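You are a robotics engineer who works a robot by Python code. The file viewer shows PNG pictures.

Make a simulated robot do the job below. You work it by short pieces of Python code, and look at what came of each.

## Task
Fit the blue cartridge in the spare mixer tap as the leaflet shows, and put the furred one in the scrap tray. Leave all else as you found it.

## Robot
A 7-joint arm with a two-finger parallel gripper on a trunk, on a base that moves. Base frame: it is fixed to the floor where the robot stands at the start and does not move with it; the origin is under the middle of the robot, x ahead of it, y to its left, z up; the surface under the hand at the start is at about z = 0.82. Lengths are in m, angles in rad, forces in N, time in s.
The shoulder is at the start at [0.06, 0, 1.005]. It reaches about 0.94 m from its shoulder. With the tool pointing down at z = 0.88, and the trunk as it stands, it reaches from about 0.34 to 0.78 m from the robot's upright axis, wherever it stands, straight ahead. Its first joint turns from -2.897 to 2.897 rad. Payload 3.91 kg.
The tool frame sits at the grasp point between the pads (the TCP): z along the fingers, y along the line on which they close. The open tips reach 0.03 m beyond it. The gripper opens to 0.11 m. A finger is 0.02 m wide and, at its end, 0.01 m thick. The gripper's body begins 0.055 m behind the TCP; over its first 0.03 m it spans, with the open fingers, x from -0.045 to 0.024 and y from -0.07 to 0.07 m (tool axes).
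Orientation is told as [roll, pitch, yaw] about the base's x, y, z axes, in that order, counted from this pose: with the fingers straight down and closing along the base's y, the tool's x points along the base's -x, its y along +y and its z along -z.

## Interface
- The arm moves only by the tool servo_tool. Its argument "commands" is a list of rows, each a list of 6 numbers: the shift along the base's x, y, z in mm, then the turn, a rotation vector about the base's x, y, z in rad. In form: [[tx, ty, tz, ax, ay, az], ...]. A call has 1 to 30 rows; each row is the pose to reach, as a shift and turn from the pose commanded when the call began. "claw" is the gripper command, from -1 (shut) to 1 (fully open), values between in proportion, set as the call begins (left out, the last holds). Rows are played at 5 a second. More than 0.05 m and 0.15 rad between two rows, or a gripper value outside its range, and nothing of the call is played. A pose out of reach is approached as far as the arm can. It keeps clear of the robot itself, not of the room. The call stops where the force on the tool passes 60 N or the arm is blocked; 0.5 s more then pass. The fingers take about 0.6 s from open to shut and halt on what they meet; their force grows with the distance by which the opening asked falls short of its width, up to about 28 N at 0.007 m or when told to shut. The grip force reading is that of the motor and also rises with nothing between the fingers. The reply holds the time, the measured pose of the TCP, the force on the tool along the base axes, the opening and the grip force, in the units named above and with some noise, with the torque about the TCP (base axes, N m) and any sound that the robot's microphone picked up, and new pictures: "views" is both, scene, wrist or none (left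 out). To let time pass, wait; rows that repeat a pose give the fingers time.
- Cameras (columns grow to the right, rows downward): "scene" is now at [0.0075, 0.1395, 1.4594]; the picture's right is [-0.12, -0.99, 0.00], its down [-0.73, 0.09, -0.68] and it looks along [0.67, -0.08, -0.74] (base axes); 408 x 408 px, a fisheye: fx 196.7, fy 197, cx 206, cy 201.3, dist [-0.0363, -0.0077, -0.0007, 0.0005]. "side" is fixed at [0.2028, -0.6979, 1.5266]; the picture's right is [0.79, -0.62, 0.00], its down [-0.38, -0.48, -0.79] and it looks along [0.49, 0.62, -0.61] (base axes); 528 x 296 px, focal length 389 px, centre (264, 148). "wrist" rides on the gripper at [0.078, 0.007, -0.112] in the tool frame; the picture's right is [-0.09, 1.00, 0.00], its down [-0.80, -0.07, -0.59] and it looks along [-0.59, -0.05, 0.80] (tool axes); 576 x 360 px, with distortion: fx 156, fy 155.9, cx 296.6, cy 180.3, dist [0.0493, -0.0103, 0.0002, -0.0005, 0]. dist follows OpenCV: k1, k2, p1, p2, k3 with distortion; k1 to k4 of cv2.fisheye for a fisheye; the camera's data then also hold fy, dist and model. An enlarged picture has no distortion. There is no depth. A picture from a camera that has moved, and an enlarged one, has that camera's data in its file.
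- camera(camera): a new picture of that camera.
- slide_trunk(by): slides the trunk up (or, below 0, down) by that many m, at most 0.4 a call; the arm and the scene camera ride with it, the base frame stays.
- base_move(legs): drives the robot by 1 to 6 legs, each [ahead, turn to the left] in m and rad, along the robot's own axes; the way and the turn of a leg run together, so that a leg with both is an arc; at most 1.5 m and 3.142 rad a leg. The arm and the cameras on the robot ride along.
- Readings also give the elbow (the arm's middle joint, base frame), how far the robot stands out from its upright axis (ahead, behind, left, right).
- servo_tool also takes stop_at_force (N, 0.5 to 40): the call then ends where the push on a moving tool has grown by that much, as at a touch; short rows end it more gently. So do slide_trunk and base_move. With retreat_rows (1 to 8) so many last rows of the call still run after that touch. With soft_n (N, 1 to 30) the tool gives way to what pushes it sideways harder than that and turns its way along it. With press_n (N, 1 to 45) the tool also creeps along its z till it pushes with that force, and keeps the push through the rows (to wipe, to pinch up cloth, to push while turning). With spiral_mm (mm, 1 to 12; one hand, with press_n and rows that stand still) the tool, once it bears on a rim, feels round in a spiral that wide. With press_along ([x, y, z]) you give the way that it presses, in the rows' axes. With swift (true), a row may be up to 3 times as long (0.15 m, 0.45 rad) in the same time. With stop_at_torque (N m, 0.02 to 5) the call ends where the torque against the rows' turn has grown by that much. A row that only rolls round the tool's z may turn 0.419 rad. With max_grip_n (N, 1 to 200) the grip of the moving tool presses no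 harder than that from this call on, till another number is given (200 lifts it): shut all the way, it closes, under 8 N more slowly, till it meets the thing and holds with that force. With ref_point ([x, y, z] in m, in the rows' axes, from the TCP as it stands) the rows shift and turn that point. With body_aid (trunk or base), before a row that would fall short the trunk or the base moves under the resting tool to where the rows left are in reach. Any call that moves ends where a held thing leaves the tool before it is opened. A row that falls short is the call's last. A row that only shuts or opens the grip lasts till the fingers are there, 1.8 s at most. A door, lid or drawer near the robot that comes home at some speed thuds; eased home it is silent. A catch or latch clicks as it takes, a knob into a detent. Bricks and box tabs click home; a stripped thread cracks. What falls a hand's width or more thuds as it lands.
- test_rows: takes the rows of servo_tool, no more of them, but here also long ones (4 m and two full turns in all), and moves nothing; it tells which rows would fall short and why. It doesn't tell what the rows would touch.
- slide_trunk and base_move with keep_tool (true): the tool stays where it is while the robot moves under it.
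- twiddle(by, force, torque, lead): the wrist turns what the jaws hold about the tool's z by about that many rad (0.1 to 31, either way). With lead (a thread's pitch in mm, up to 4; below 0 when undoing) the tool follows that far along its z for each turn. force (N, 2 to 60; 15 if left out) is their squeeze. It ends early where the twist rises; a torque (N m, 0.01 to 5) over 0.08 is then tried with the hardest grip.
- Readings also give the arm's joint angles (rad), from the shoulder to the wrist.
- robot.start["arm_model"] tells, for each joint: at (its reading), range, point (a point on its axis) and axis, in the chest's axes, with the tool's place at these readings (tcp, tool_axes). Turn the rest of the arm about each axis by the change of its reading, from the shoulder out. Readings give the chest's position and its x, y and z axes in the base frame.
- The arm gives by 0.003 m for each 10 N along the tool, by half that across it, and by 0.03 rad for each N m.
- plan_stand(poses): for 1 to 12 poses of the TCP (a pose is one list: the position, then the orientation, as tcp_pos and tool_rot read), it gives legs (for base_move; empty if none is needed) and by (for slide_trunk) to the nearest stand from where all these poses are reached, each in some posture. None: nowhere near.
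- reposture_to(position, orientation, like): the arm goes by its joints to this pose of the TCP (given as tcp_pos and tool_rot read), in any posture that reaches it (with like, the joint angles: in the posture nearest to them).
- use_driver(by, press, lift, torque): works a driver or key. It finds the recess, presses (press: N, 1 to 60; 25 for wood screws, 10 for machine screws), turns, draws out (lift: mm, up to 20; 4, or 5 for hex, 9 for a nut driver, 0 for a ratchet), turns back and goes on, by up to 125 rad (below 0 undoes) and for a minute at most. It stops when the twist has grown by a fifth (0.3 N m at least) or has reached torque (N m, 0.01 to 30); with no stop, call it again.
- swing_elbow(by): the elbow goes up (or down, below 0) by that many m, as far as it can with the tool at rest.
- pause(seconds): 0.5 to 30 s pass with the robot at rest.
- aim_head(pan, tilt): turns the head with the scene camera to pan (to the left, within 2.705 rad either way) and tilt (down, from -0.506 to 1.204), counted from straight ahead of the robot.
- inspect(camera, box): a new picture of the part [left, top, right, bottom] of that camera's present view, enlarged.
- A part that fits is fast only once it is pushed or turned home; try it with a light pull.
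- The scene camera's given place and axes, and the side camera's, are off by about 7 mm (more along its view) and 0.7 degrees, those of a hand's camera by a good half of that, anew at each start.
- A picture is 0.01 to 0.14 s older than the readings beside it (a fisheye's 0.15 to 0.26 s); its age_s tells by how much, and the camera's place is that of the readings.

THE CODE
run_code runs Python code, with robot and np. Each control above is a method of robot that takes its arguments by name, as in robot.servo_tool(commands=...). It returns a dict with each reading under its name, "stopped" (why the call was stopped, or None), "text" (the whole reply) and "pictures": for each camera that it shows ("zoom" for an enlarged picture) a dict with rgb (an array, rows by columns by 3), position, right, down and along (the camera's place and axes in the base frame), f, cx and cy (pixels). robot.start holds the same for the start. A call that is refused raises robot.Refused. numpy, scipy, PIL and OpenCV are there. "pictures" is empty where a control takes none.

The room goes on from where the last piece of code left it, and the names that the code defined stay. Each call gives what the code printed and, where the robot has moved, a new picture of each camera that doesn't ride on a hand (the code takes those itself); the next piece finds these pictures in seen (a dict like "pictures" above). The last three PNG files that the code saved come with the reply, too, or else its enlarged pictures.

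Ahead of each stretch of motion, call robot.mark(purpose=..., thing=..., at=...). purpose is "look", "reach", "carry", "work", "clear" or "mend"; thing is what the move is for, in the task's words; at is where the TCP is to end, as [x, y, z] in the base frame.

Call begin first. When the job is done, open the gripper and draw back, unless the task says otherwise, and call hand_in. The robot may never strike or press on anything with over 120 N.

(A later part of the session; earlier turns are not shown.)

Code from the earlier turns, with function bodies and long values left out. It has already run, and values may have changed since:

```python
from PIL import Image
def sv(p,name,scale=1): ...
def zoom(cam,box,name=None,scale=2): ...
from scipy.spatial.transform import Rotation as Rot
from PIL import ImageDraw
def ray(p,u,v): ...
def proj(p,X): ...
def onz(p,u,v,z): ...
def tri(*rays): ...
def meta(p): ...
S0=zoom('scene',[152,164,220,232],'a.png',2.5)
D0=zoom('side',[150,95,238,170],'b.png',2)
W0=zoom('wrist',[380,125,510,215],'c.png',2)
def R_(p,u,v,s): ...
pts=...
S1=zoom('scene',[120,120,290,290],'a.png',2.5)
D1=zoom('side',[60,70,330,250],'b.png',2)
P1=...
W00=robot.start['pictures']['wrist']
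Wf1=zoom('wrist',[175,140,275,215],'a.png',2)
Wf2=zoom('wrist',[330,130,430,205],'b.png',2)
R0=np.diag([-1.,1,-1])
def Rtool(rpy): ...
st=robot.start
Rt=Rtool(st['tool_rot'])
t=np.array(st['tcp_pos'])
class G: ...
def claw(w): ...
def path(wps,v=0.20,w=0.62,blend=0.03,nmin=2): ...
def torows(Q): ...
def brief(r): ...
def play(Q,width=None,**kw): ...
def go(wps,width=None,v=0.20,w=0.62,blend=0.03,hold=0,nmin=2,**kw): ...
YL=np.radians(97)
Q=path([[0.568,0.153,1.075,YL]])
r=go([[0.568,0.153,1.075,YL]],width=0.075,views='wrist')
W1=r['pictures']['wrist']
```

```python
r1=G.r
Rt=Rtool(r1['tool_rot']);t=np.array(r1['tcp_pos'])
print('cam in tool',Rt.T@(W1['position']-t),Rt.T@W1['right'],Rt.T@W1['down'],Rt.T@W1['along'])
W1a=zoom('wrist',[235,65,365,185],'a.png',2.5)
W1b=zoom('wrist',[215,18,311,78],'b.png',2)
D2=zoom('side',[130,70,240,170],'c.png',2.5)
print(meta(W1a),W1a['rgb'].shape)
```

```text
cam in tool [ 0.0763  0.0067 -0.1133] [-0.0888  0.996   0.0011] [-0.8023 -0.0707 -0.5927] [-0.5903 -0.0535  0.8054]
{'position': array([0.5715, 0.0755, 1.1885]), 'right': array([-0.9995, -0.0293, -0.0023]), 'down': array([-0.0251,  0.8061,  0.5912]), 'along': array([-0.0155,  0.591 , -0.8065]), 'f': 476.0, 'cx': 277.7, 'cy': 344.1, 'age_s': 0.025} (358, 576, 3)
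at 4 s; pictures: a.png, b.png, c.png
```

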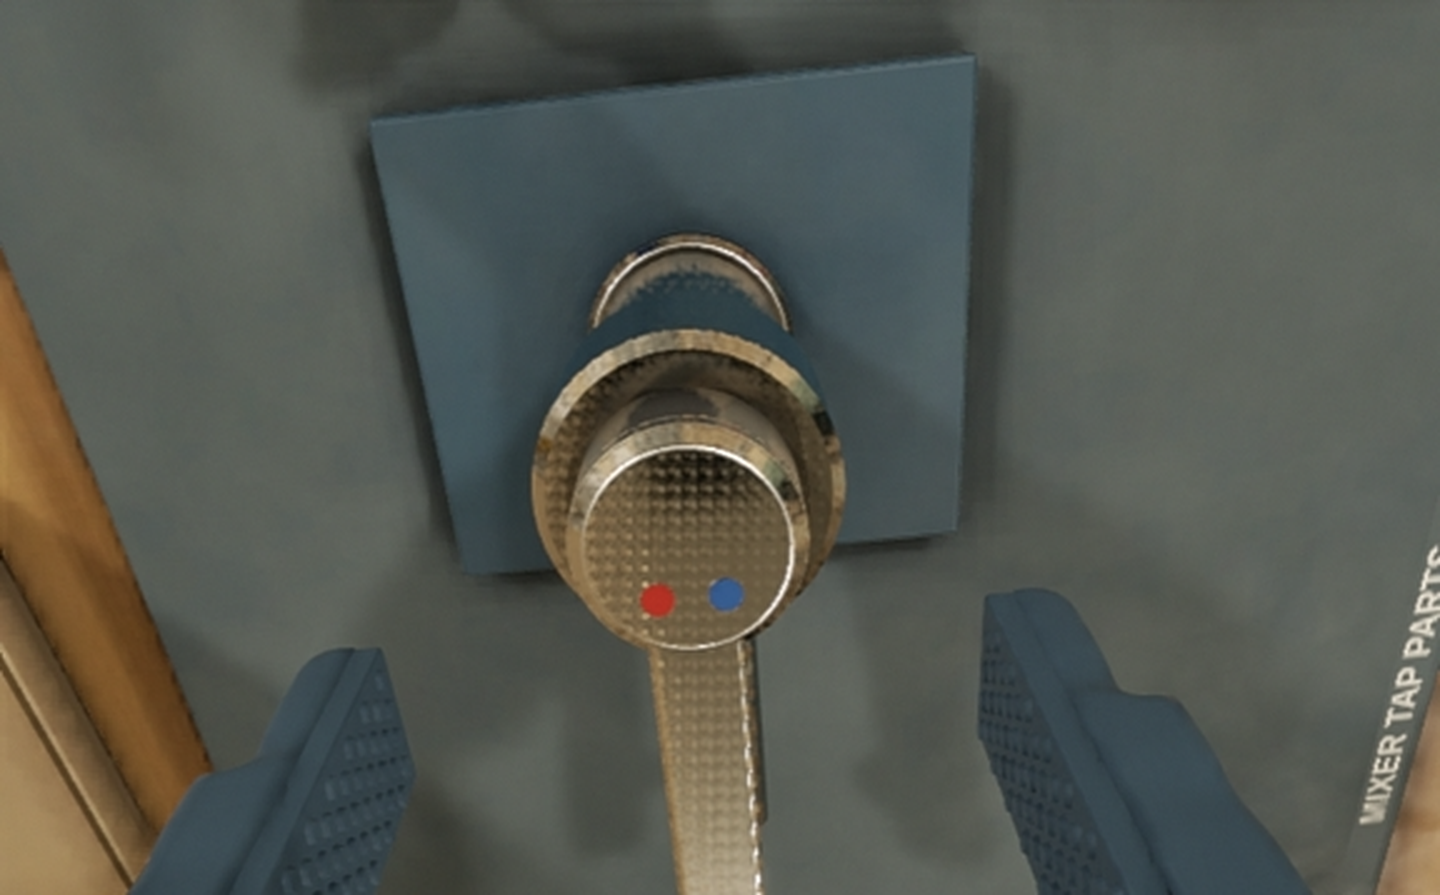

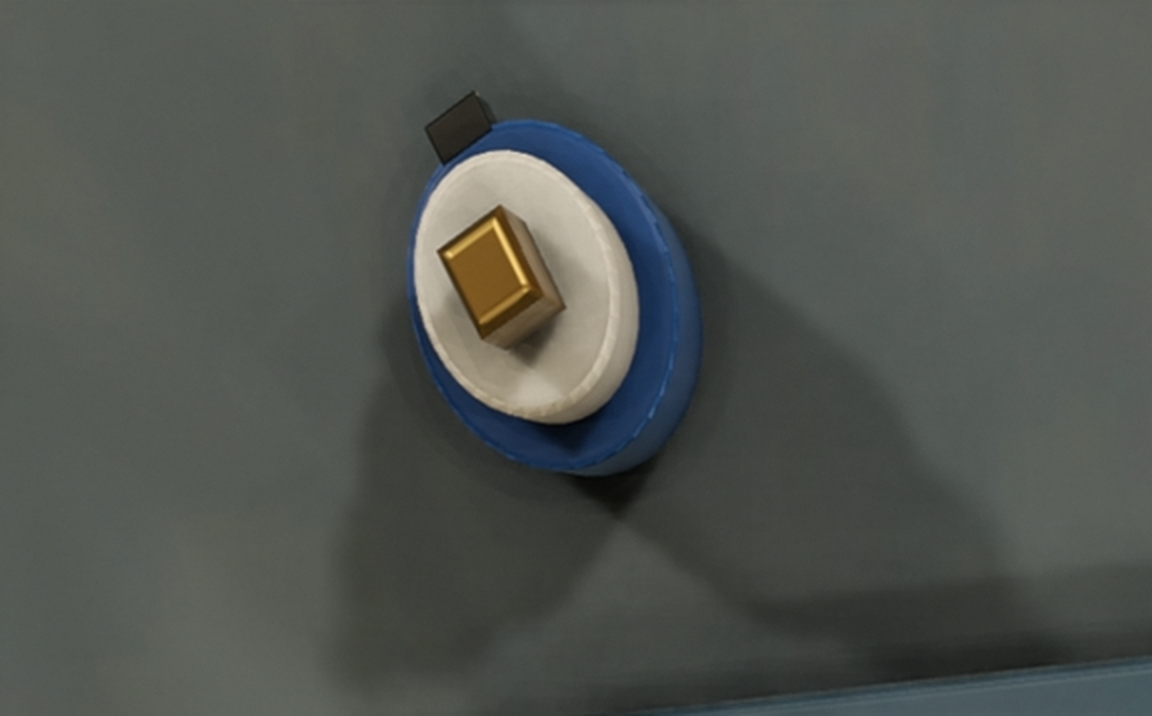

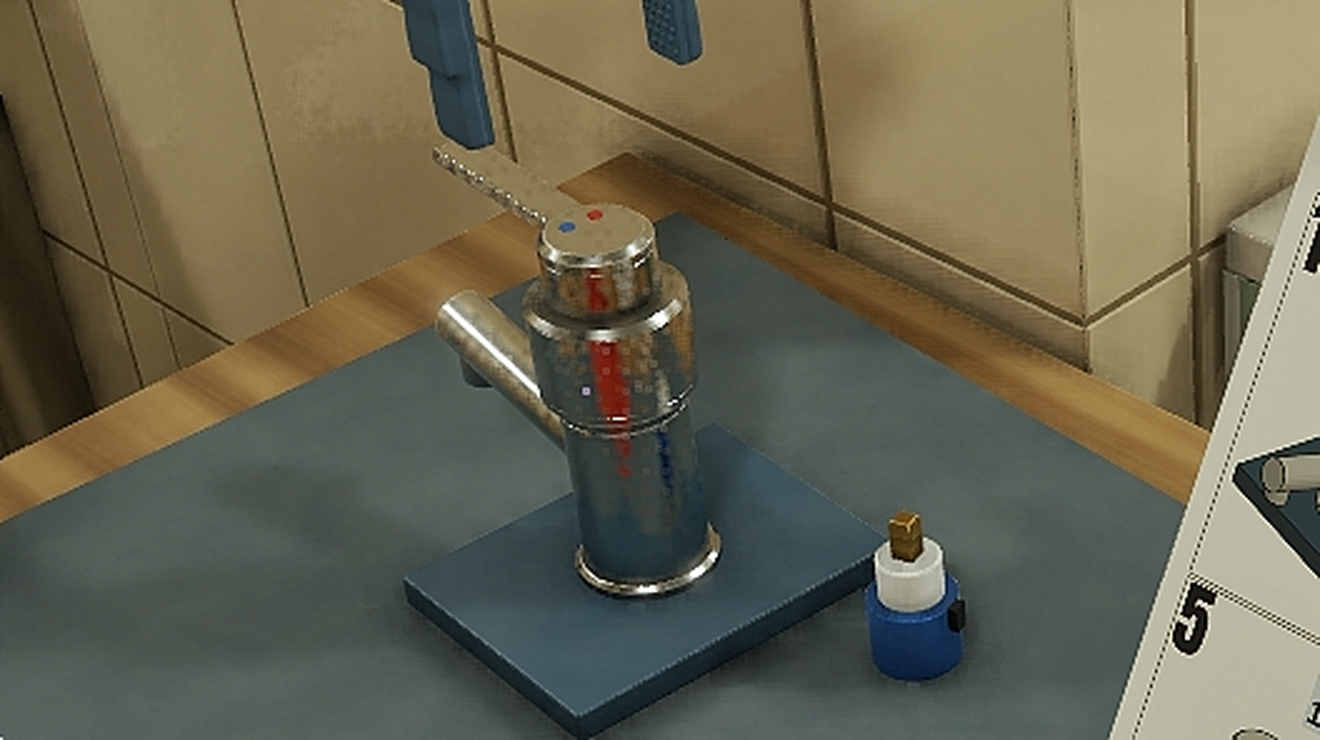

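```python
from scipy.optimize import least_squares
MR=np.array([[-0.0879,0.9961,0],[-0.8019,-0.0707,-0.5934],[-0.5911,-0.0522,0.8049]]).T  # cam axes in tool
MP=np.array([0.078,0.007,-0.112])
def camR(p): return np.array([p['right'],p['down'],p['along']]).T
def toolpose(p):
    Rt=camR(p)@np.linalg.inv(MR); return np.array(p['position'])-Rt@MP,Rt
def adj(p,d,n=None):
    q=dict(p); Rc=camR(p); q['position']=np.array(p['position'])+Rc@d[:3]
    Rc=Rc@Rot.from_rotvec(d[3:]).as_matrix()
    if n is not None:
        q['position']=q['position']+n[:3]; Rc=Rot.from_rotvec(n[3:]).as_matrix()@Rc
    q['right'],q['down'],q['along']=Rc.T; return q
OBS=[] # (cam, shot id, pic, name, u, v)
def ob(cam,shot,p,s,**kv):
    for k,(u,v) in kv.items(): OBS.append((cam,shot,p,k,u/s,v/s))
for k,(a,b,c) in pts.items():
    if k=='lever_end_near': continue
    ob('scene',None,S0,2.5,**{k:a}); ob('side',None,D0,2,**{k:b})
    if c: ob('wrist',0,W0,2,**{k:c})
for k,(a,b) in P1.items():
    if k.startswith(('mat','leaf')): ob('scene',None,S1,2.5,**{k:a}); ob('side',None,D1,2,**{k:b})
ob('wrist',0,W00,2,mat_nr=(642,180),mat_nl=(1106,53))
ob('wrist',0,Wf2,2,plate_near_left=(1096,36),plate_near_right=(644,119))
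ob('wrist',1,W1a,2.5,red=(657.5,600),blue=(726,594.5),plate_far_right=(371,123),plate_near_right=(974,57),plate_near_left=(957,530),plate_far_left=(463,573))
ob('wrist',1,W1b,2,stem_top=(485,270))
ob('side',None,D2,2.5,red=(595,215),blue=(567,227.5),plate_near_left=(404,580),plate_near_right=(582,718),plate_far_left=(714,424),stem_top=(905,518))
FING=[(Wf1,2,.110,(1,-1),(686,133)),(Wf1,2,.110,(-1,-1),(741,291)),(Wf2,2,.110,(1,1),(340,133)),(Wf2,2,.110,(-1,1),(318,299)),
 (W1a,2.5,.075,(1,-1),(381,648)),(W1a,2.5,.075,(-1,-1),(416,773)),(W1a,2.5,.075,(1,1),(985,596)),(W1a,2.5,.075,(-1,1),(978,733))]
def BA(verbose=True):
    names=sorted({o[3] for o in OBS}); shots=sorted({o[1] for o in OBS if o[1] is not None})
    X0=[tri(*[ray(o[2],o[4],o[5]) for o in OBS if o[3]==n])[0] for n in names]
    def unpack(x):
        return dict(scene=x[:6],side=x[6:12],wrist=x[12:18]),x[18:21],dict(zip(shots,x[21:21+6*len(shots)].reshape(-1,6))),dict(zip(names,x[21+6*len(shots):].reshape(-1,3)))
    def res(x):
        D,f,N,X=unpack(x); out=[]
        for cam,shot,p,k,u,v in OBS: out+=list((proj(adj(p,D[cam],N.get(shot)),X[k])-[u,v])/0.7)
        for p,s,w,(sx,sy),uv in FING:
            t,Rt=toolpose(p); out+=list((proj(adj(p,D['wrist']),t+Rt@np.array([sx*(0.01+f[0]),sy*(w/2+f[1]),0.03+f[2]]))-np.array(uv)/s)/1.0)
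        for c,sp,sr in(('scene',.006,.01),('side',.006,.01),('wrist',.003,.006)): out+=list(D[c][:3]/sp)+list(D[c][3:]/sr)
        out+=list(f/[.0005,.0005,.0007])
        for n in N.values(): out+=list(n[:3]/.0008)+list(n[3:]/.002)
        zz=[X[k][2] for k in names if k.startswith('plate')]; out+=list((np.array(zz)-np.mean(zz))/.0002)
        zz=[X[k][2] for k in names if k.startswith('mat')]; out+=list((np.array(zz)-np.mean(zz))/.0003)
        return np.array(out)
    s=least_squares(res,np.r_[np.zeros(21+6*len(shots)),np.ravel(X0)],x_scale=0.001,loss='soft_l1')
    D,f,N,X=unpack(s.x)
    if verbose:
        print('cost',s.cost,len(s.fun),'max',np.abs(s.fun).max()); print(D,f,N)
        for k in X: print(k,X[k])
    G.D,G.N,G.X=D,N,X
    return s
s=BA()
pl=np.array([G.X[k] for k in('plate_near_left','plate_near_right','plate_far_right','plate_far_left')]); print('plate centre',pl.mean(0),[np.linalg.norm(pl[i]-pl[i-1]) for i in range(4)],np.degrees(np.arctan2(*(pl[0]+pl[3]-pl[1]-pl[2])[1::-1])))
def circ(P):
    P=np.array(P)[:,:2]; A=np.c_[2*P,np.ones(len(P))]; c=np.linalg.lstsq(A,(P**2).sum(1),rcond=None)[0]; r=np.sqrt(c[2]+c[0]**2+c[1]**2); return c[:2],r,np.std(np.linalg.norm(P-c[:2],axis=1))
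q=adj(W1a,G.D['wrist'],G.N[1]); zt=G.X['red'][2]
print(circ([onz(q,u/2.5,v/2.5,zt) for u,v in[(688,446),(793,550),(690,650),(582,550),(612,476),(762,474),(768,620),(614,622)]]))
```

```text
cost 20.061510093854473 146 max 3.0101654460608938
{'scene': array([-0.0018, -0.0037, -0.0024,  0.0026, -0.0036,  0.0018]), 'side': array([-0.0029,  0.0014,  0.0036, -0.0011, -0.0025,  0.0076]), 'wrist': array([ 0.0011,  0.0015,  0.0056,  0.0029, -0.0019,  0.0037])} [-0.0005  0.0006 -0.0001] {0: array([-0.    , -0.0001,  0.0002,  0.    ,  0.0004, -0.0004]), 1: array([ 0.    ,  0.    , -0.0002, -0.    , -0.0005,  0.0007])}
blue [0.563  0.1647 0.9892]
leaf_bl [ 0.58   -0.096   0.8242]
leaf_tl [ 0.7277 -0.0648  1.0835]
mat_fl [0.7206 0.4094 0.8248]
mat_nl [0.3058 0.3513 0.8248]
mat_nr [ 0.3645 -0.0831  0.8248]
plate_far_left [0.6377 0.2252 0.8386]
plate_far_right [0.6504 0.1082 0.8386]
plate_near_left [0.4898 0.2081 0.8386]
plate_near_right [0.5036 0.0902 0.8386]
red [0.5749 0.1661 0.9893]
stem_top [0.6287 0.0567 0.8908]
plate centre [0.5704 0.1579 0.8386] [np.float64(0.14893292450131823), np.float64(0.1187493807075274), np.float64(0.14788799973718028), np.float64(0.1177407046263964)] 96.44760292296714
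(array([0.5698, 0.1575]), np.float64(0.018215844053166508), np.float64(0.0002008938278782329))
at 4 s; pictures: none, as the robot has not moved
```

```python
AX=np.array([0.570,0.1577])
def cal(p,cam,shot=None): return adj(p,G.D[cam],G.N.get(shot))
def front_h(q,u,v,rad,ax=AX):
    o,d=ray(q,u,v); a=d[:2]@d[:2]; b=2*(o[:2]-ax)@d[:2]; c=((o[:2]-ax)**2).sum()-rad**2
    t=(-b-np.sqrt(b*b-4*a*c))/(2*a); return (o+t*d)[2]
def sil_r(q,u,v,ax=AX):
    o,d=ray(q,u,v); n=d[:2]/np.linalg.norm(d[:2]); e=ax-o[:2]; return n[0]*e[1]-n[1]*e[0]
def overlay(q,circles,name,s=2.5,ptsl=()):
    im=Image.fromarray(q['rgb']); im=im.resize((int(im.width*s),int(im.height*s)),Image.LANCZOS); dr=ImageDraw.Draw(im)
    a=np.linspace(0,2*np.pi,60)
    for (x,y,z,rr) in circles:
        for u,v in proj(q,np.c_[x+rr*np.cos(a),y+rr*np.sin(a),np.full(60,z)])*s: dr.ellipse([u-1,v-1,u+1,v+1],fill=(0,255,0))
    for X in ptsl:
        u,v=proj(q,X)*s; dr.line([u-6,v,u+6,v],fill=(255,0,255)); dr.line([u,v-6,u,v+6],fill=(255,0,255))
    im.save(name)
q=cal(S0,'scene')
print('hub r',sil_r(q,414/2.5,270/2.5),sil_r(q,573/2.5,262/2.5),'cap r',sil_r(q,383/2.5,325/2.5),sil_r(q,611/2.5,320/2.5),'body',sil_r(q,439/2.5,590/2.5),sil_r(q,607/2.5,560/2.5))
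print('hub bottom',front_h(q,497/2.5,346/2.5,.0205),'cap chamfer',front_h(q,500/2.5,384/2.5,.030),'cap top',front_h(q,500/2.5,368/2.5,.027),'cap bottom',front_h(q,510/2.5,476/2.5,.030))
overlay(q,[(*AX,.989,.018),(*AX,.967,.0205),(*AX,.9635,.027),(*AX,.925,.030),(*AX,.8386,.028)],'a.png')
overlay(cal(D2,'side'),[(*AX,.989,.018),(*AX,.967,.0205),(*AX,.9635,.027),(*AX,.925,.030),(*AX,.8386,.028)],'b.png')
```

```text
hub r -0.019445772777445317 0.021614787710854684 cap r -0.029461936658909345 0.03032455386902084 body -0.02532710143896894 0.023898207135395505
hub bottom 0.96436855046007 cap chamfer 0.9598900679744637 cap top 0.9626578837082957 cap bottom 0.9261753064526748
at 4 s; pictures: a.png, b.png
```

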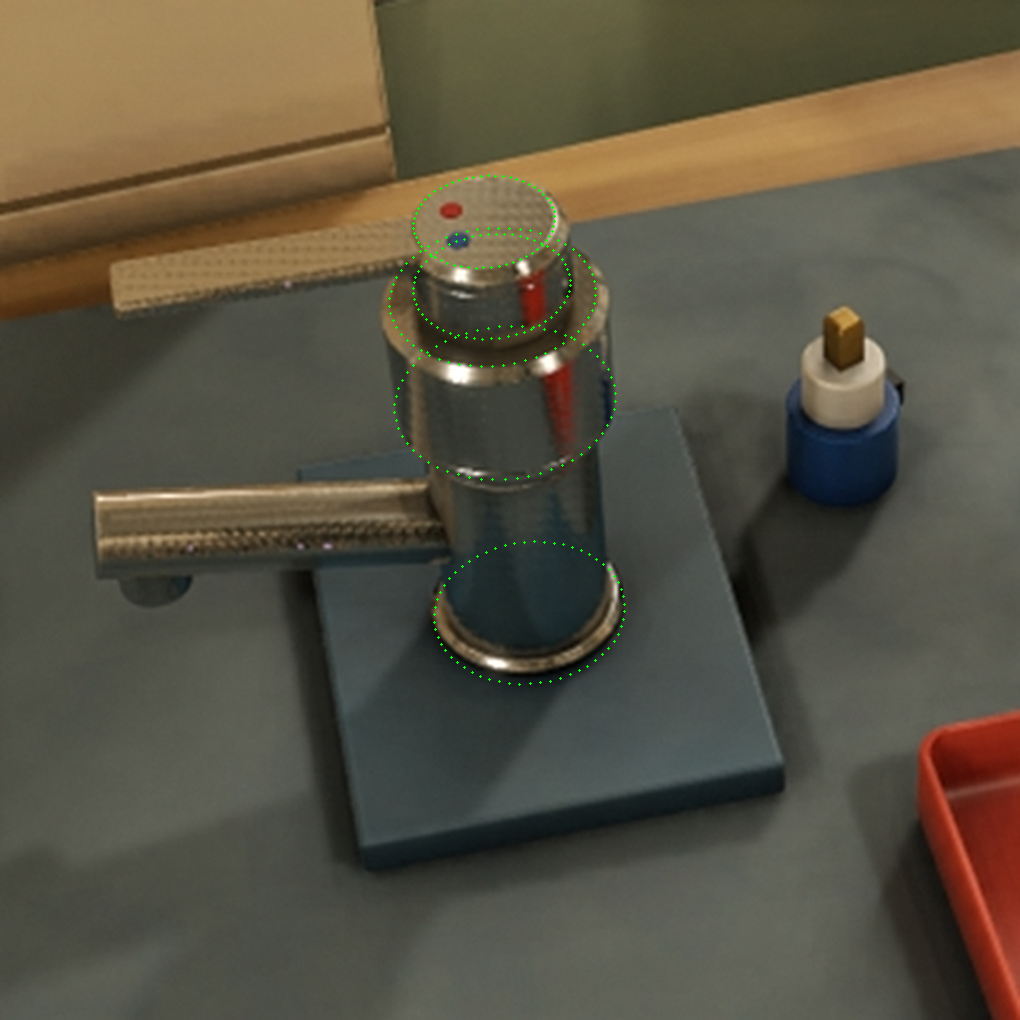

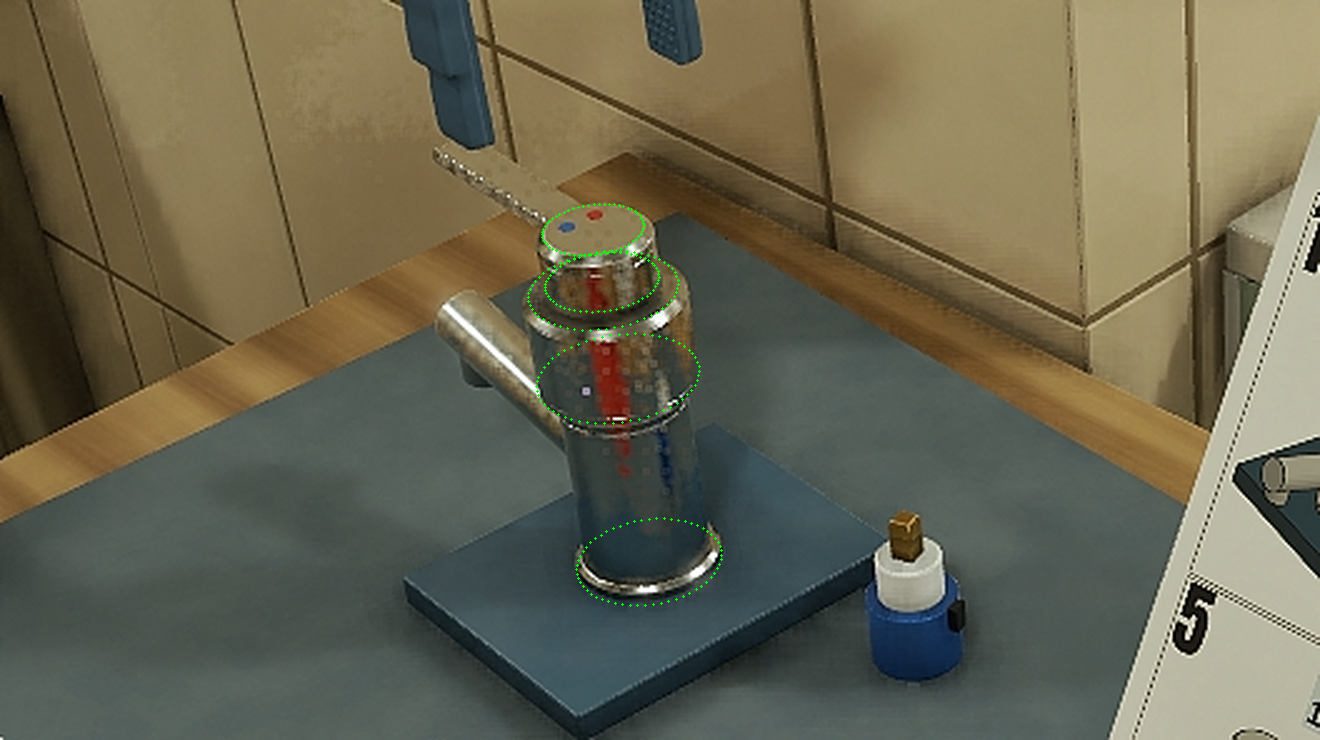

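```python
YL=np.radians(96.5)
r=go([[*AX,0.998,YL]],width=0.060,v=0.10,views='wrist')
W2=r['pictures']['wrist']; r2=r
W2a=zoom('wrist',[235,95,365,200],'a.png',2.5)
q=cal(W2a,'wrist')
print(toolpose(W2)[0]); 
overlay(q,[(*AX,.989,.018),(*AX,.9645,.0205),(*AX,.963,.027)],'b.png')
```

```text
t 5.6 pos [0.5689, 0.158, 0.9973] rot [0.001, 0.002, 1.689] F [-0.2, 1.1, 0.6] M [-0.01, -0.02, 0.0] w 0.0596 gf 0.1 stop None
    ["joints allow a turn about the tool's z of: [5.236, -2.443]"]
[0.5702 0.1579 0.9969]
at 6 s; pictures: scene, side, a.png, b.png
```

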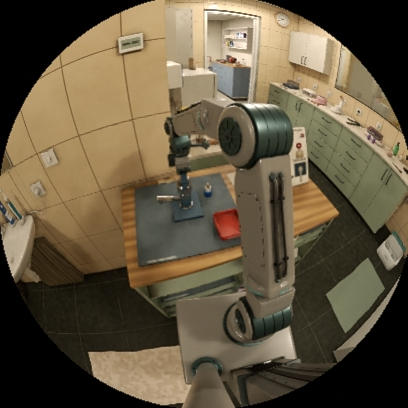

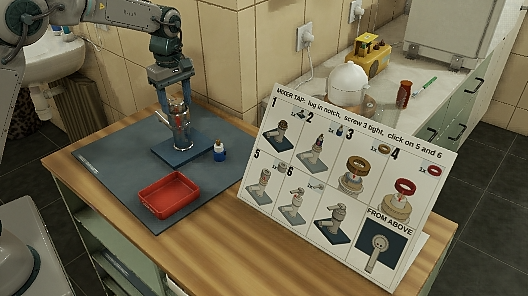

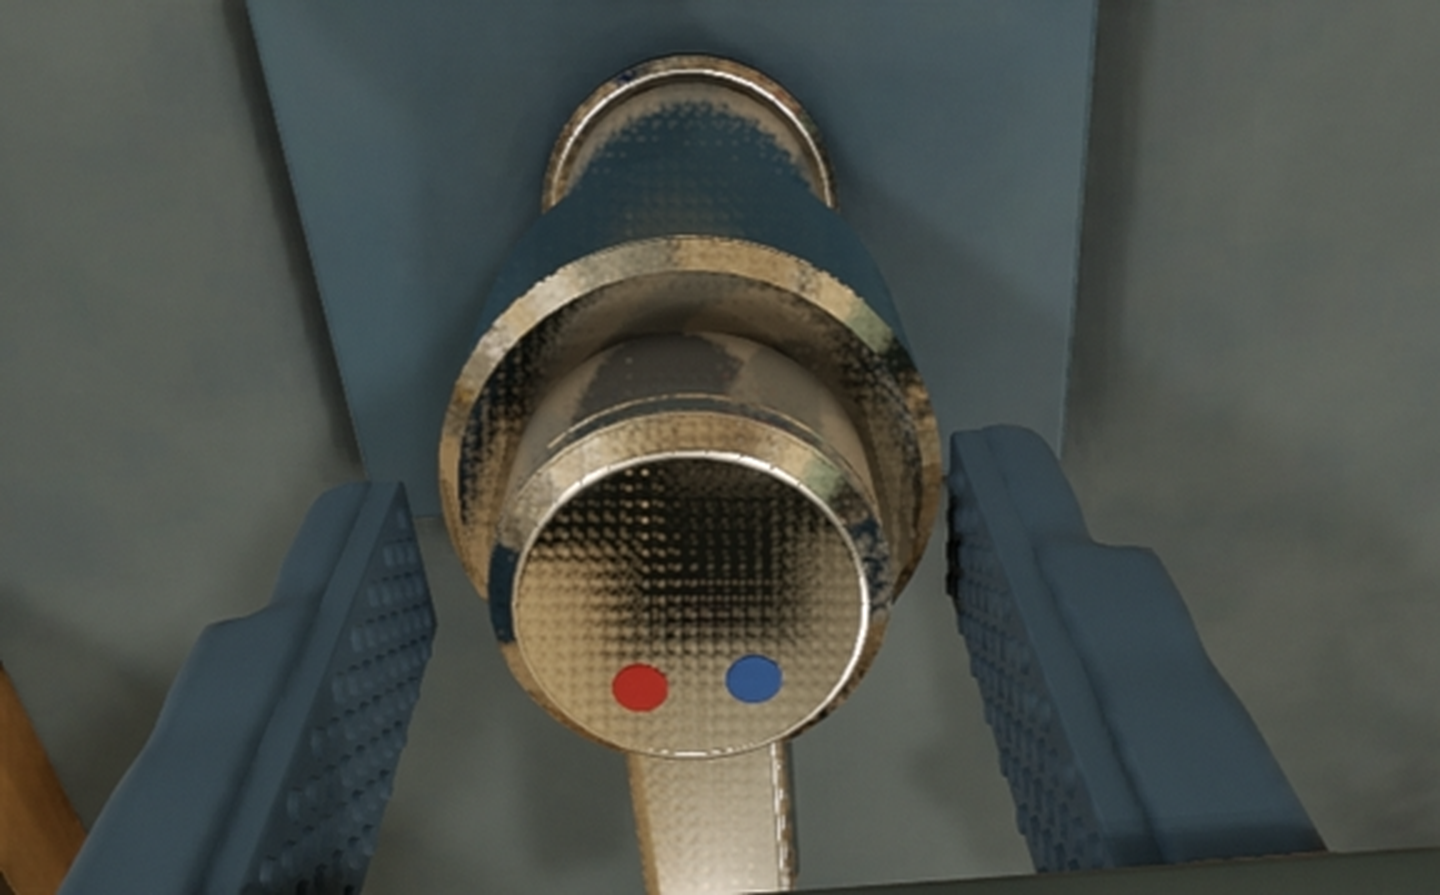

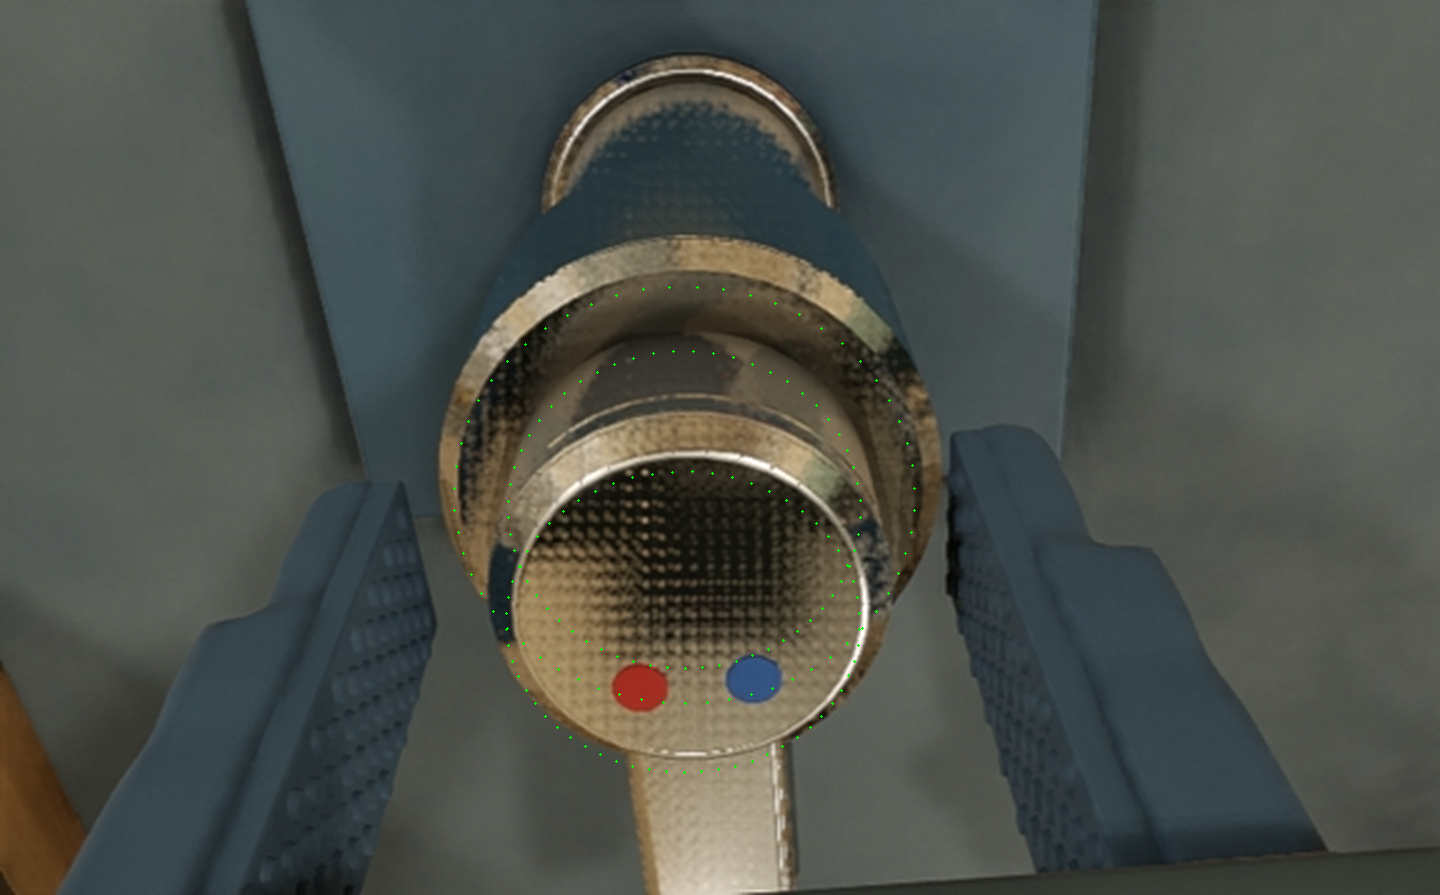

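```python
W2b=zoom('wrist',[190,20,390,160],'a.png',2.5)
D3=zoom('side',[130,60,240,160],'b.png',2.5)
S3=zoom('scene',[160,150,210,200],'c.png',2.5)
```

```text
at 6 s; pictures: a.png, b.png, c.png
```

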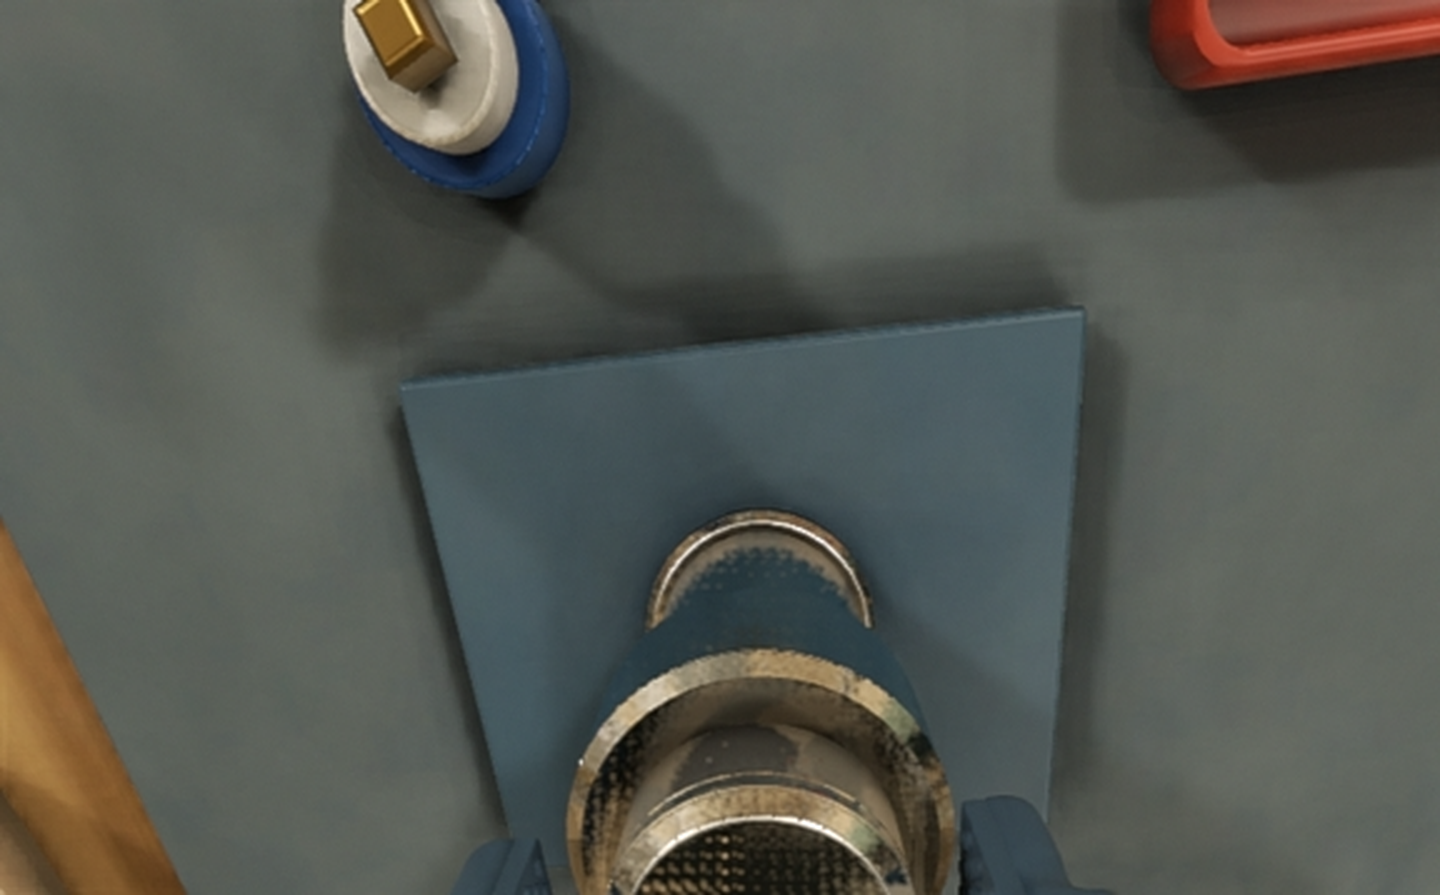

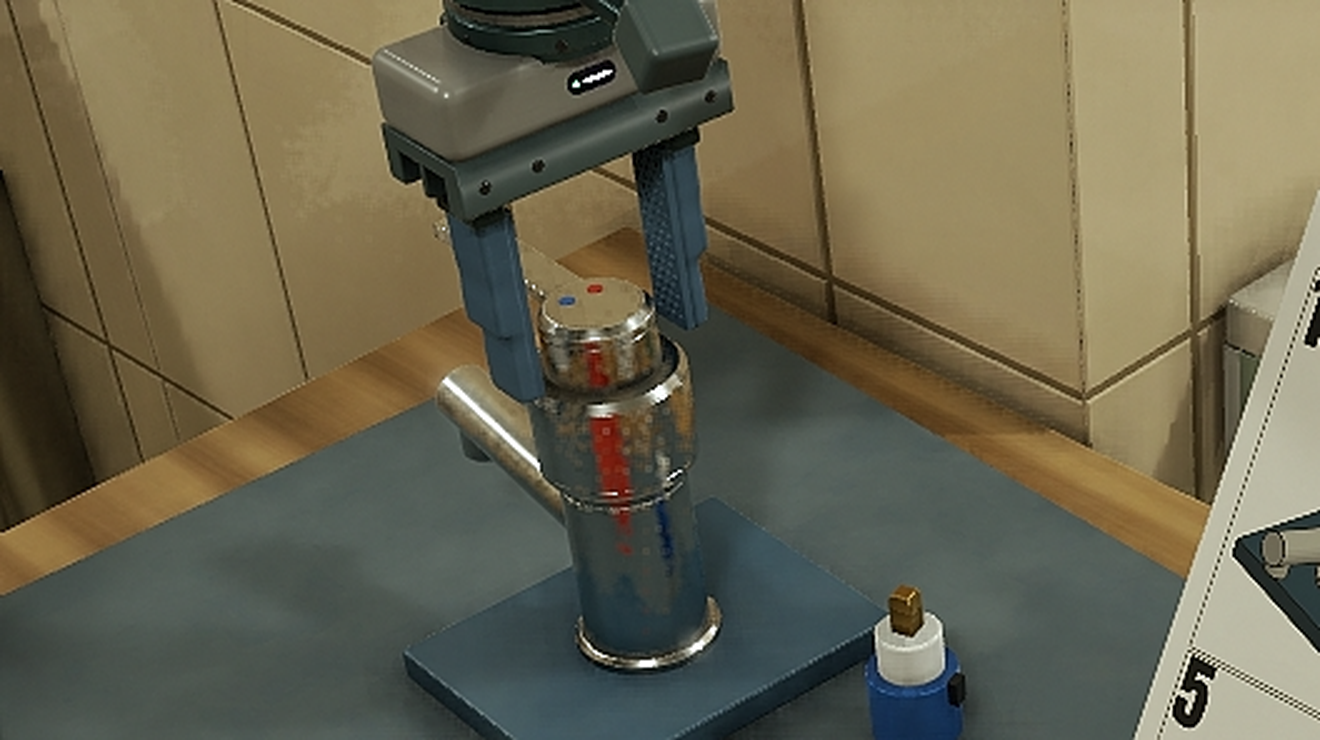

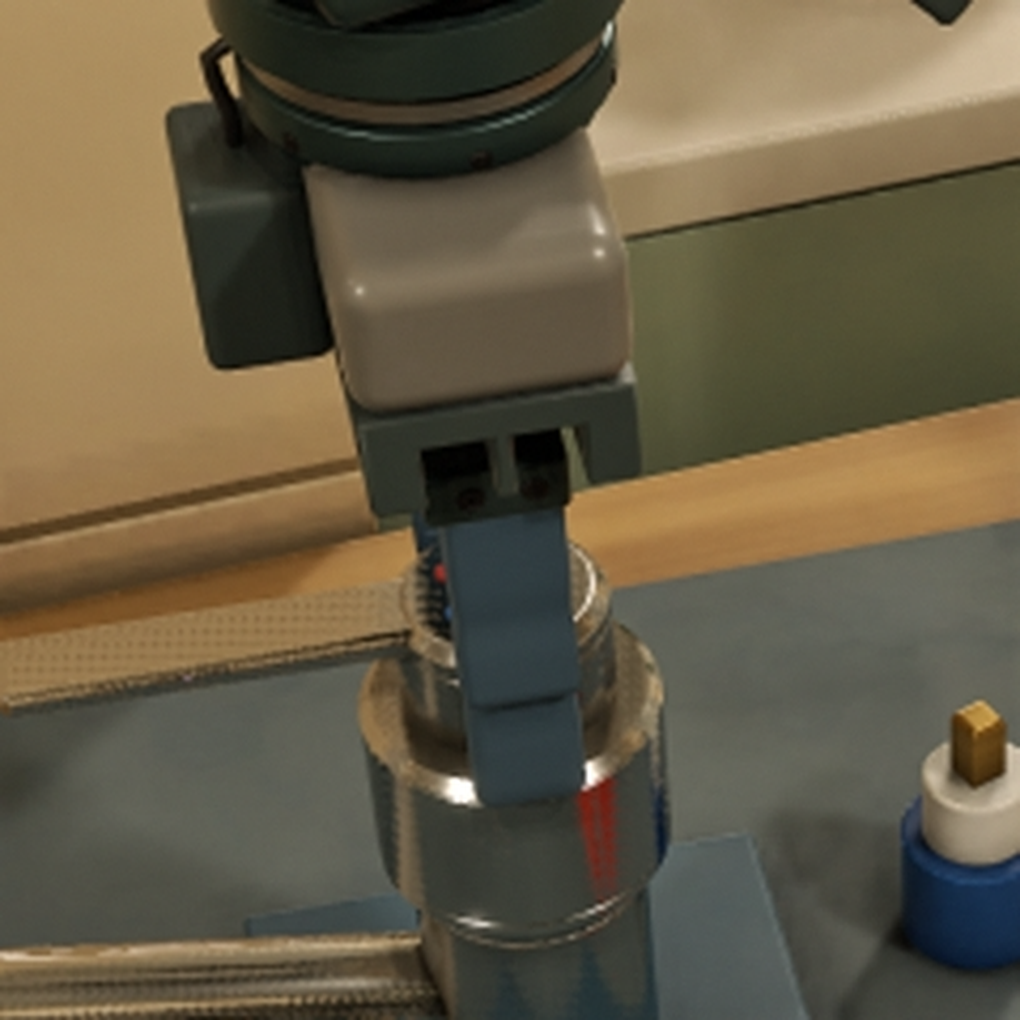

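```python
ob('wrist',2,W2a,2.5,red=(640,687),blue=(753.5,679))
ob('wrist',2,W2b,2.5,plate_far_right=(402,385),plate_near_right=(1083,311),stem_top=(390,29))
FING+= [(W2a,2.5,.060,(1,-1),(402,482)),(W2a,2.5,.060,(-1,-1),(437,624)),(W2a,2.5,.060,(1,1),(951,434))]
s=BA()
zt=G.X['red'][2]
q=cal(W2a,'wrist',2)
c2=circ([onz(q,u/2.5,v/2.5,zt) for u,v in[(690,455),(866,600),(690,755),(515,605),(560,493),(818,490),(820,712),(565,712)]]);print(c2)
q=cal(W1a,'wrist',1)
print(circ([onz(q,u/2.5,v/2.5,zt) for u,v in[(688,446),(793,550),(690,650),(582,550),(612,476),(762,474),(768,620),(614,622)]]))
t,Rt=toolpose(adj(W2,np.zeros(6),G.N[2])); print('tool',t,'hub in tool',Rt.T@(np.r_[c2[0],zt]-t))
pl=np.array([G.X[k] for k in('plate_near_left','plate_near_right','plate_far_right','plate_far_left')]); print('plate centre',pl.mean(0))
q=cal(S3,'scene'); print('scene: finger',sil_r(q,478/2.5,780/2.5),sil_r(q,584/2.5,770/2.5),'cap',sil_r(q,359/2.5,715/2.5),sil_r(q,665/2.5,705/2.5))
```

```text
cost 23.18137324667252 168 max 2.948351657851975
{'scene': array([-0.0022, -0.0028, -0.0024,  0.0031, -0.0023,  0.002 ]), 'side': array([-0.0033,  0.0018,  0.0027, -0.0014, -0.0018,  0.0078]), 'wrist': array([ 0.0013,  0.0016,  0.0053,  0.0037, -0.0031,  0.0035])} [-0.0005  0.0007 -0.0001] {0: array([-0.0001, -0.0002,  0.    , -0.0004,  0.0007, -0.0006]), 1: array([-0.0001, -0.0002, -0.0008, -0.0005,  0.    ,  0.0008]), 2: array([ 0.0002,  0.0003,  0.0007,  0.0007, -0.0004,  0.0001])}
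blue [0.5627 0.1642 0.9888]
leaf_bl [ 0.5796 -0.0968  0.8238]
leaf_tl [ 0.7275 -0.0656  1.0832]
mat_fl [0.7204 0.4085 0.8243]
mat_nl [0.3056 0.3508 0.8243]
mat_nr [ 0.3641 -0.0836  0.8243]
plate_far_left [0.6375 0.2245 0.8381]
plate_far_right [0.6503 0.1072 0.8382]
plate_near_left [0.4895 0.2075 0.8382]
plate_near_right [0.5033 0.0896 0.8381]
red [0.5747 0.1655 0.9888]
stem_top [0.6285 0.0561 0.8902]
(array([0.5695, 0.1564]), np.float64(0.018157422979039096), np.float64(0.0003387561359932689))
(array([0.5695, 0.157 ]), np.float64(0.018218433829037154), np.float64(0.00020008435165891822))
tool [0.5705 0.1584 0.9977] hub in tool [0.0018 0.0012 0.0088]
plate centre [0.5702 0.1572 0.8381]
scene: finger -0.007502592555905047 0.013720974786971861 cap -0.02883128918844816 0.030850384990212185
at 6 s; pictures: none, as the robot has not moved
```

```python
AXc=np.array([0.5692,0.1562])
r=play([[*AXc,0.998,YL]]*4,width=0.0)
robot.mark(purpose='work',thing='lever of the mixer tap',at=[*AXc,1.014])
r=go([[*AXc,1.014,YL]],v=0.025,stop_at_force=35,views='wrist')
zoom('side',[130,60,240,160],'b.png',2.5); zoom('wrist',[235,95,365,200],'a.png',2.5)
```

```text
t 6.5 pos [0.5691, 0.1582, 0.9972] rot [0.003, 0.003, 1.68] F [-1.4, 3.8, -0.2] M [0.05, -0.03, -0.01] w 0.0409 gf 28.1 stop None
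    ['mean force: [-1.85, 3.09, 0.02]', "joints allow a turn about the tool's z of: [5.236, -2.443]"]
t 8.2 pos [0.5709, 0.156, 1.0133] rot [0.003, 0.003, 1.678] F [0.7, -0.4, -1.0] M [0.01, -0.01, 0.01] w 0.0409 gf 27.7 stop None
    ["joints allow a turn about the tool's z of: [5.236, -2.443]", 'heard: pop']
at 8 s; pictures: scene, side, b.png, a.png
```

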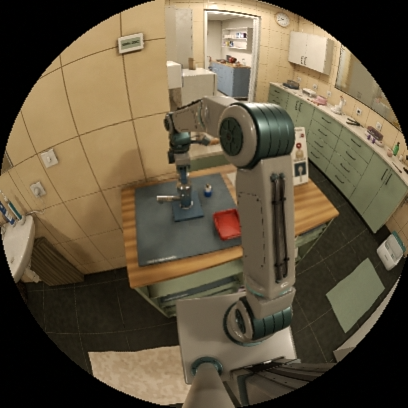

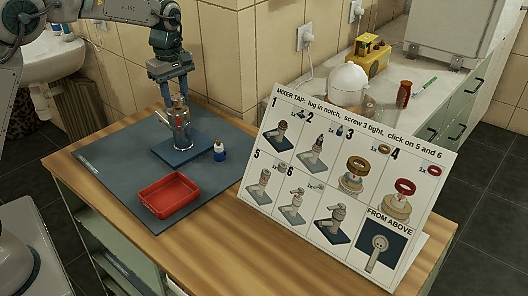

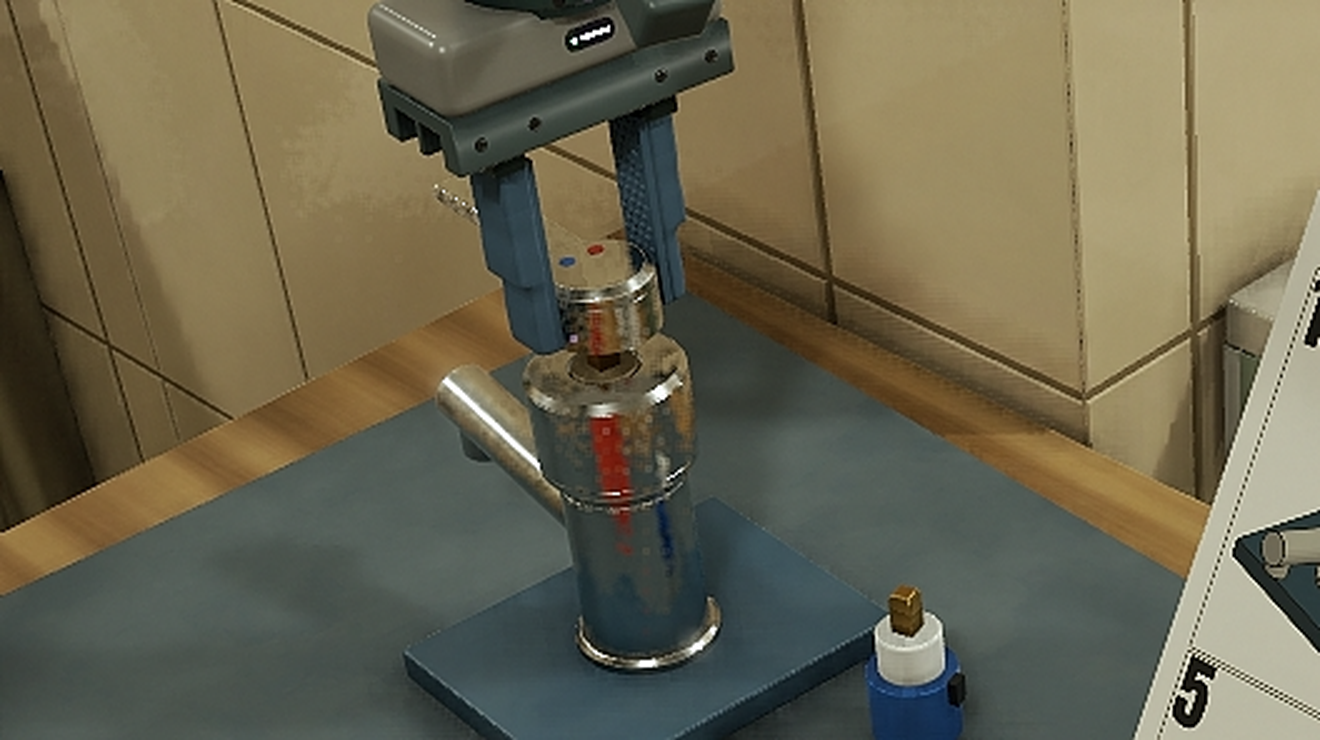

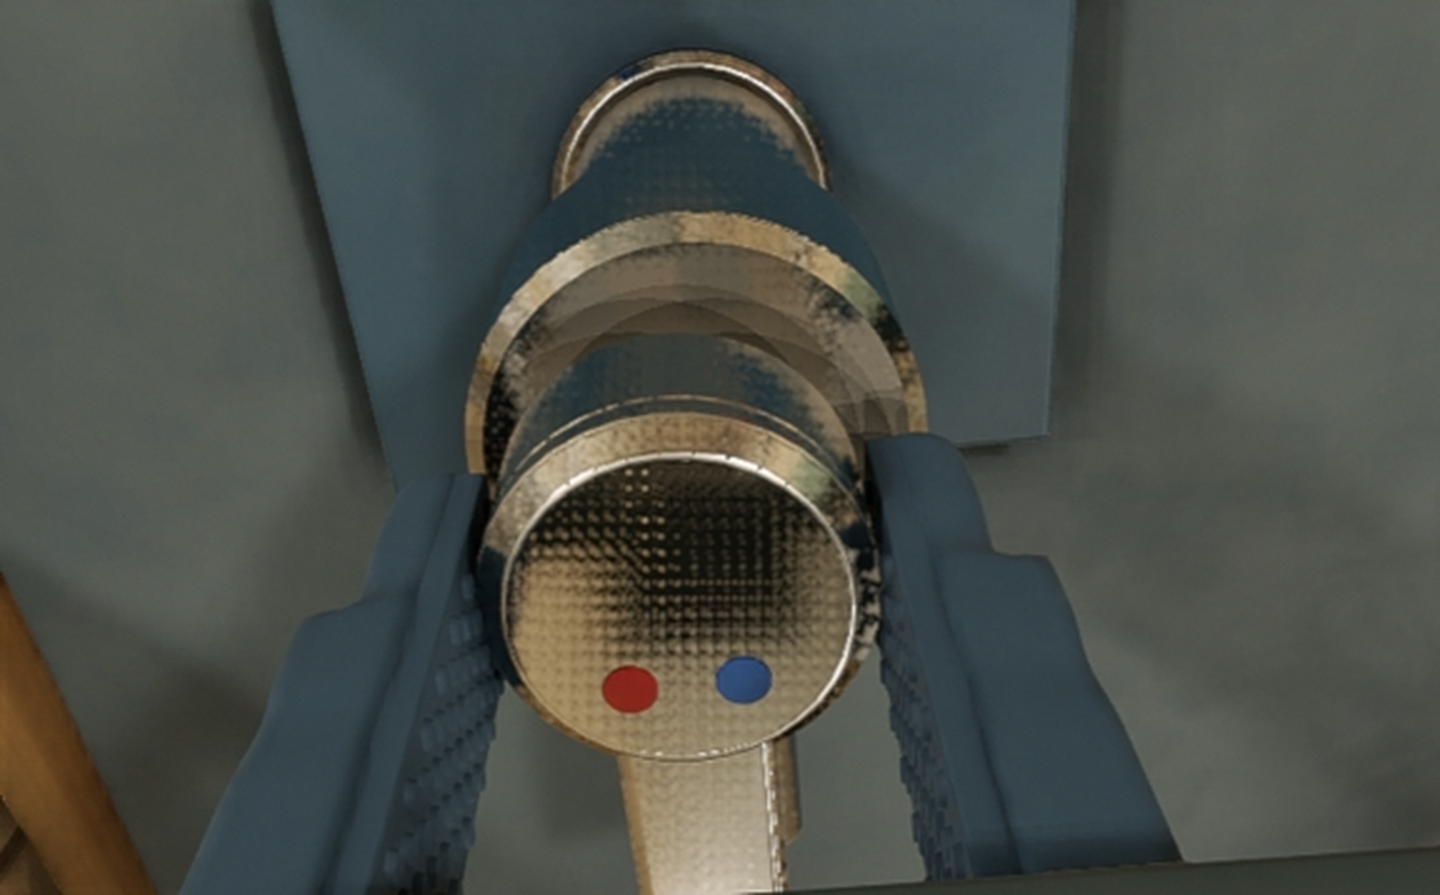

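```python
PL=np.array([0.415,0.285])
wps=[[*AXc,1.045,YL],[0.46,0.245,1.01,YL],[*PL,0.93,YL],[*PL,0.8575,YL]]
Q=path(wps); print(len(Q),robot.test_rows(commands=torows(Q))['text'])
robot.mark(purpose='carry',thing='lever of the mixer tap',at=[*PL,0.857])
r=go(wps,hold=1,views='wrist'); print(r['joint angles'],r['elbow'],r['chest position'])
zoom('side',[70,90,200,190],'b.png',2.5); zoom('wrist',[235,95,365,200],'a.png',2.5)
```

```text
12 every row is in reach
t 10.9 pos [0.4155, 0.2867, 0.8596] rot [0.003, 0.003, 1.678] F [1.2, -1.3, 9.1] M [-0.11, 0.06, 0.01] w 0.0409 gf 28.0 stop None
    ["joints allow a turn about the tool's z of: [4.887, -2.967]"]
[-0.44, 0.518, 0.295, 1.988, -0.236, 0.672, -0.796] [0.2553, 0.1018, 1.3188] [-0.0012, -0.0, 1.0062]
at 11 s; pictures: scene, side, b.png, a.png
```

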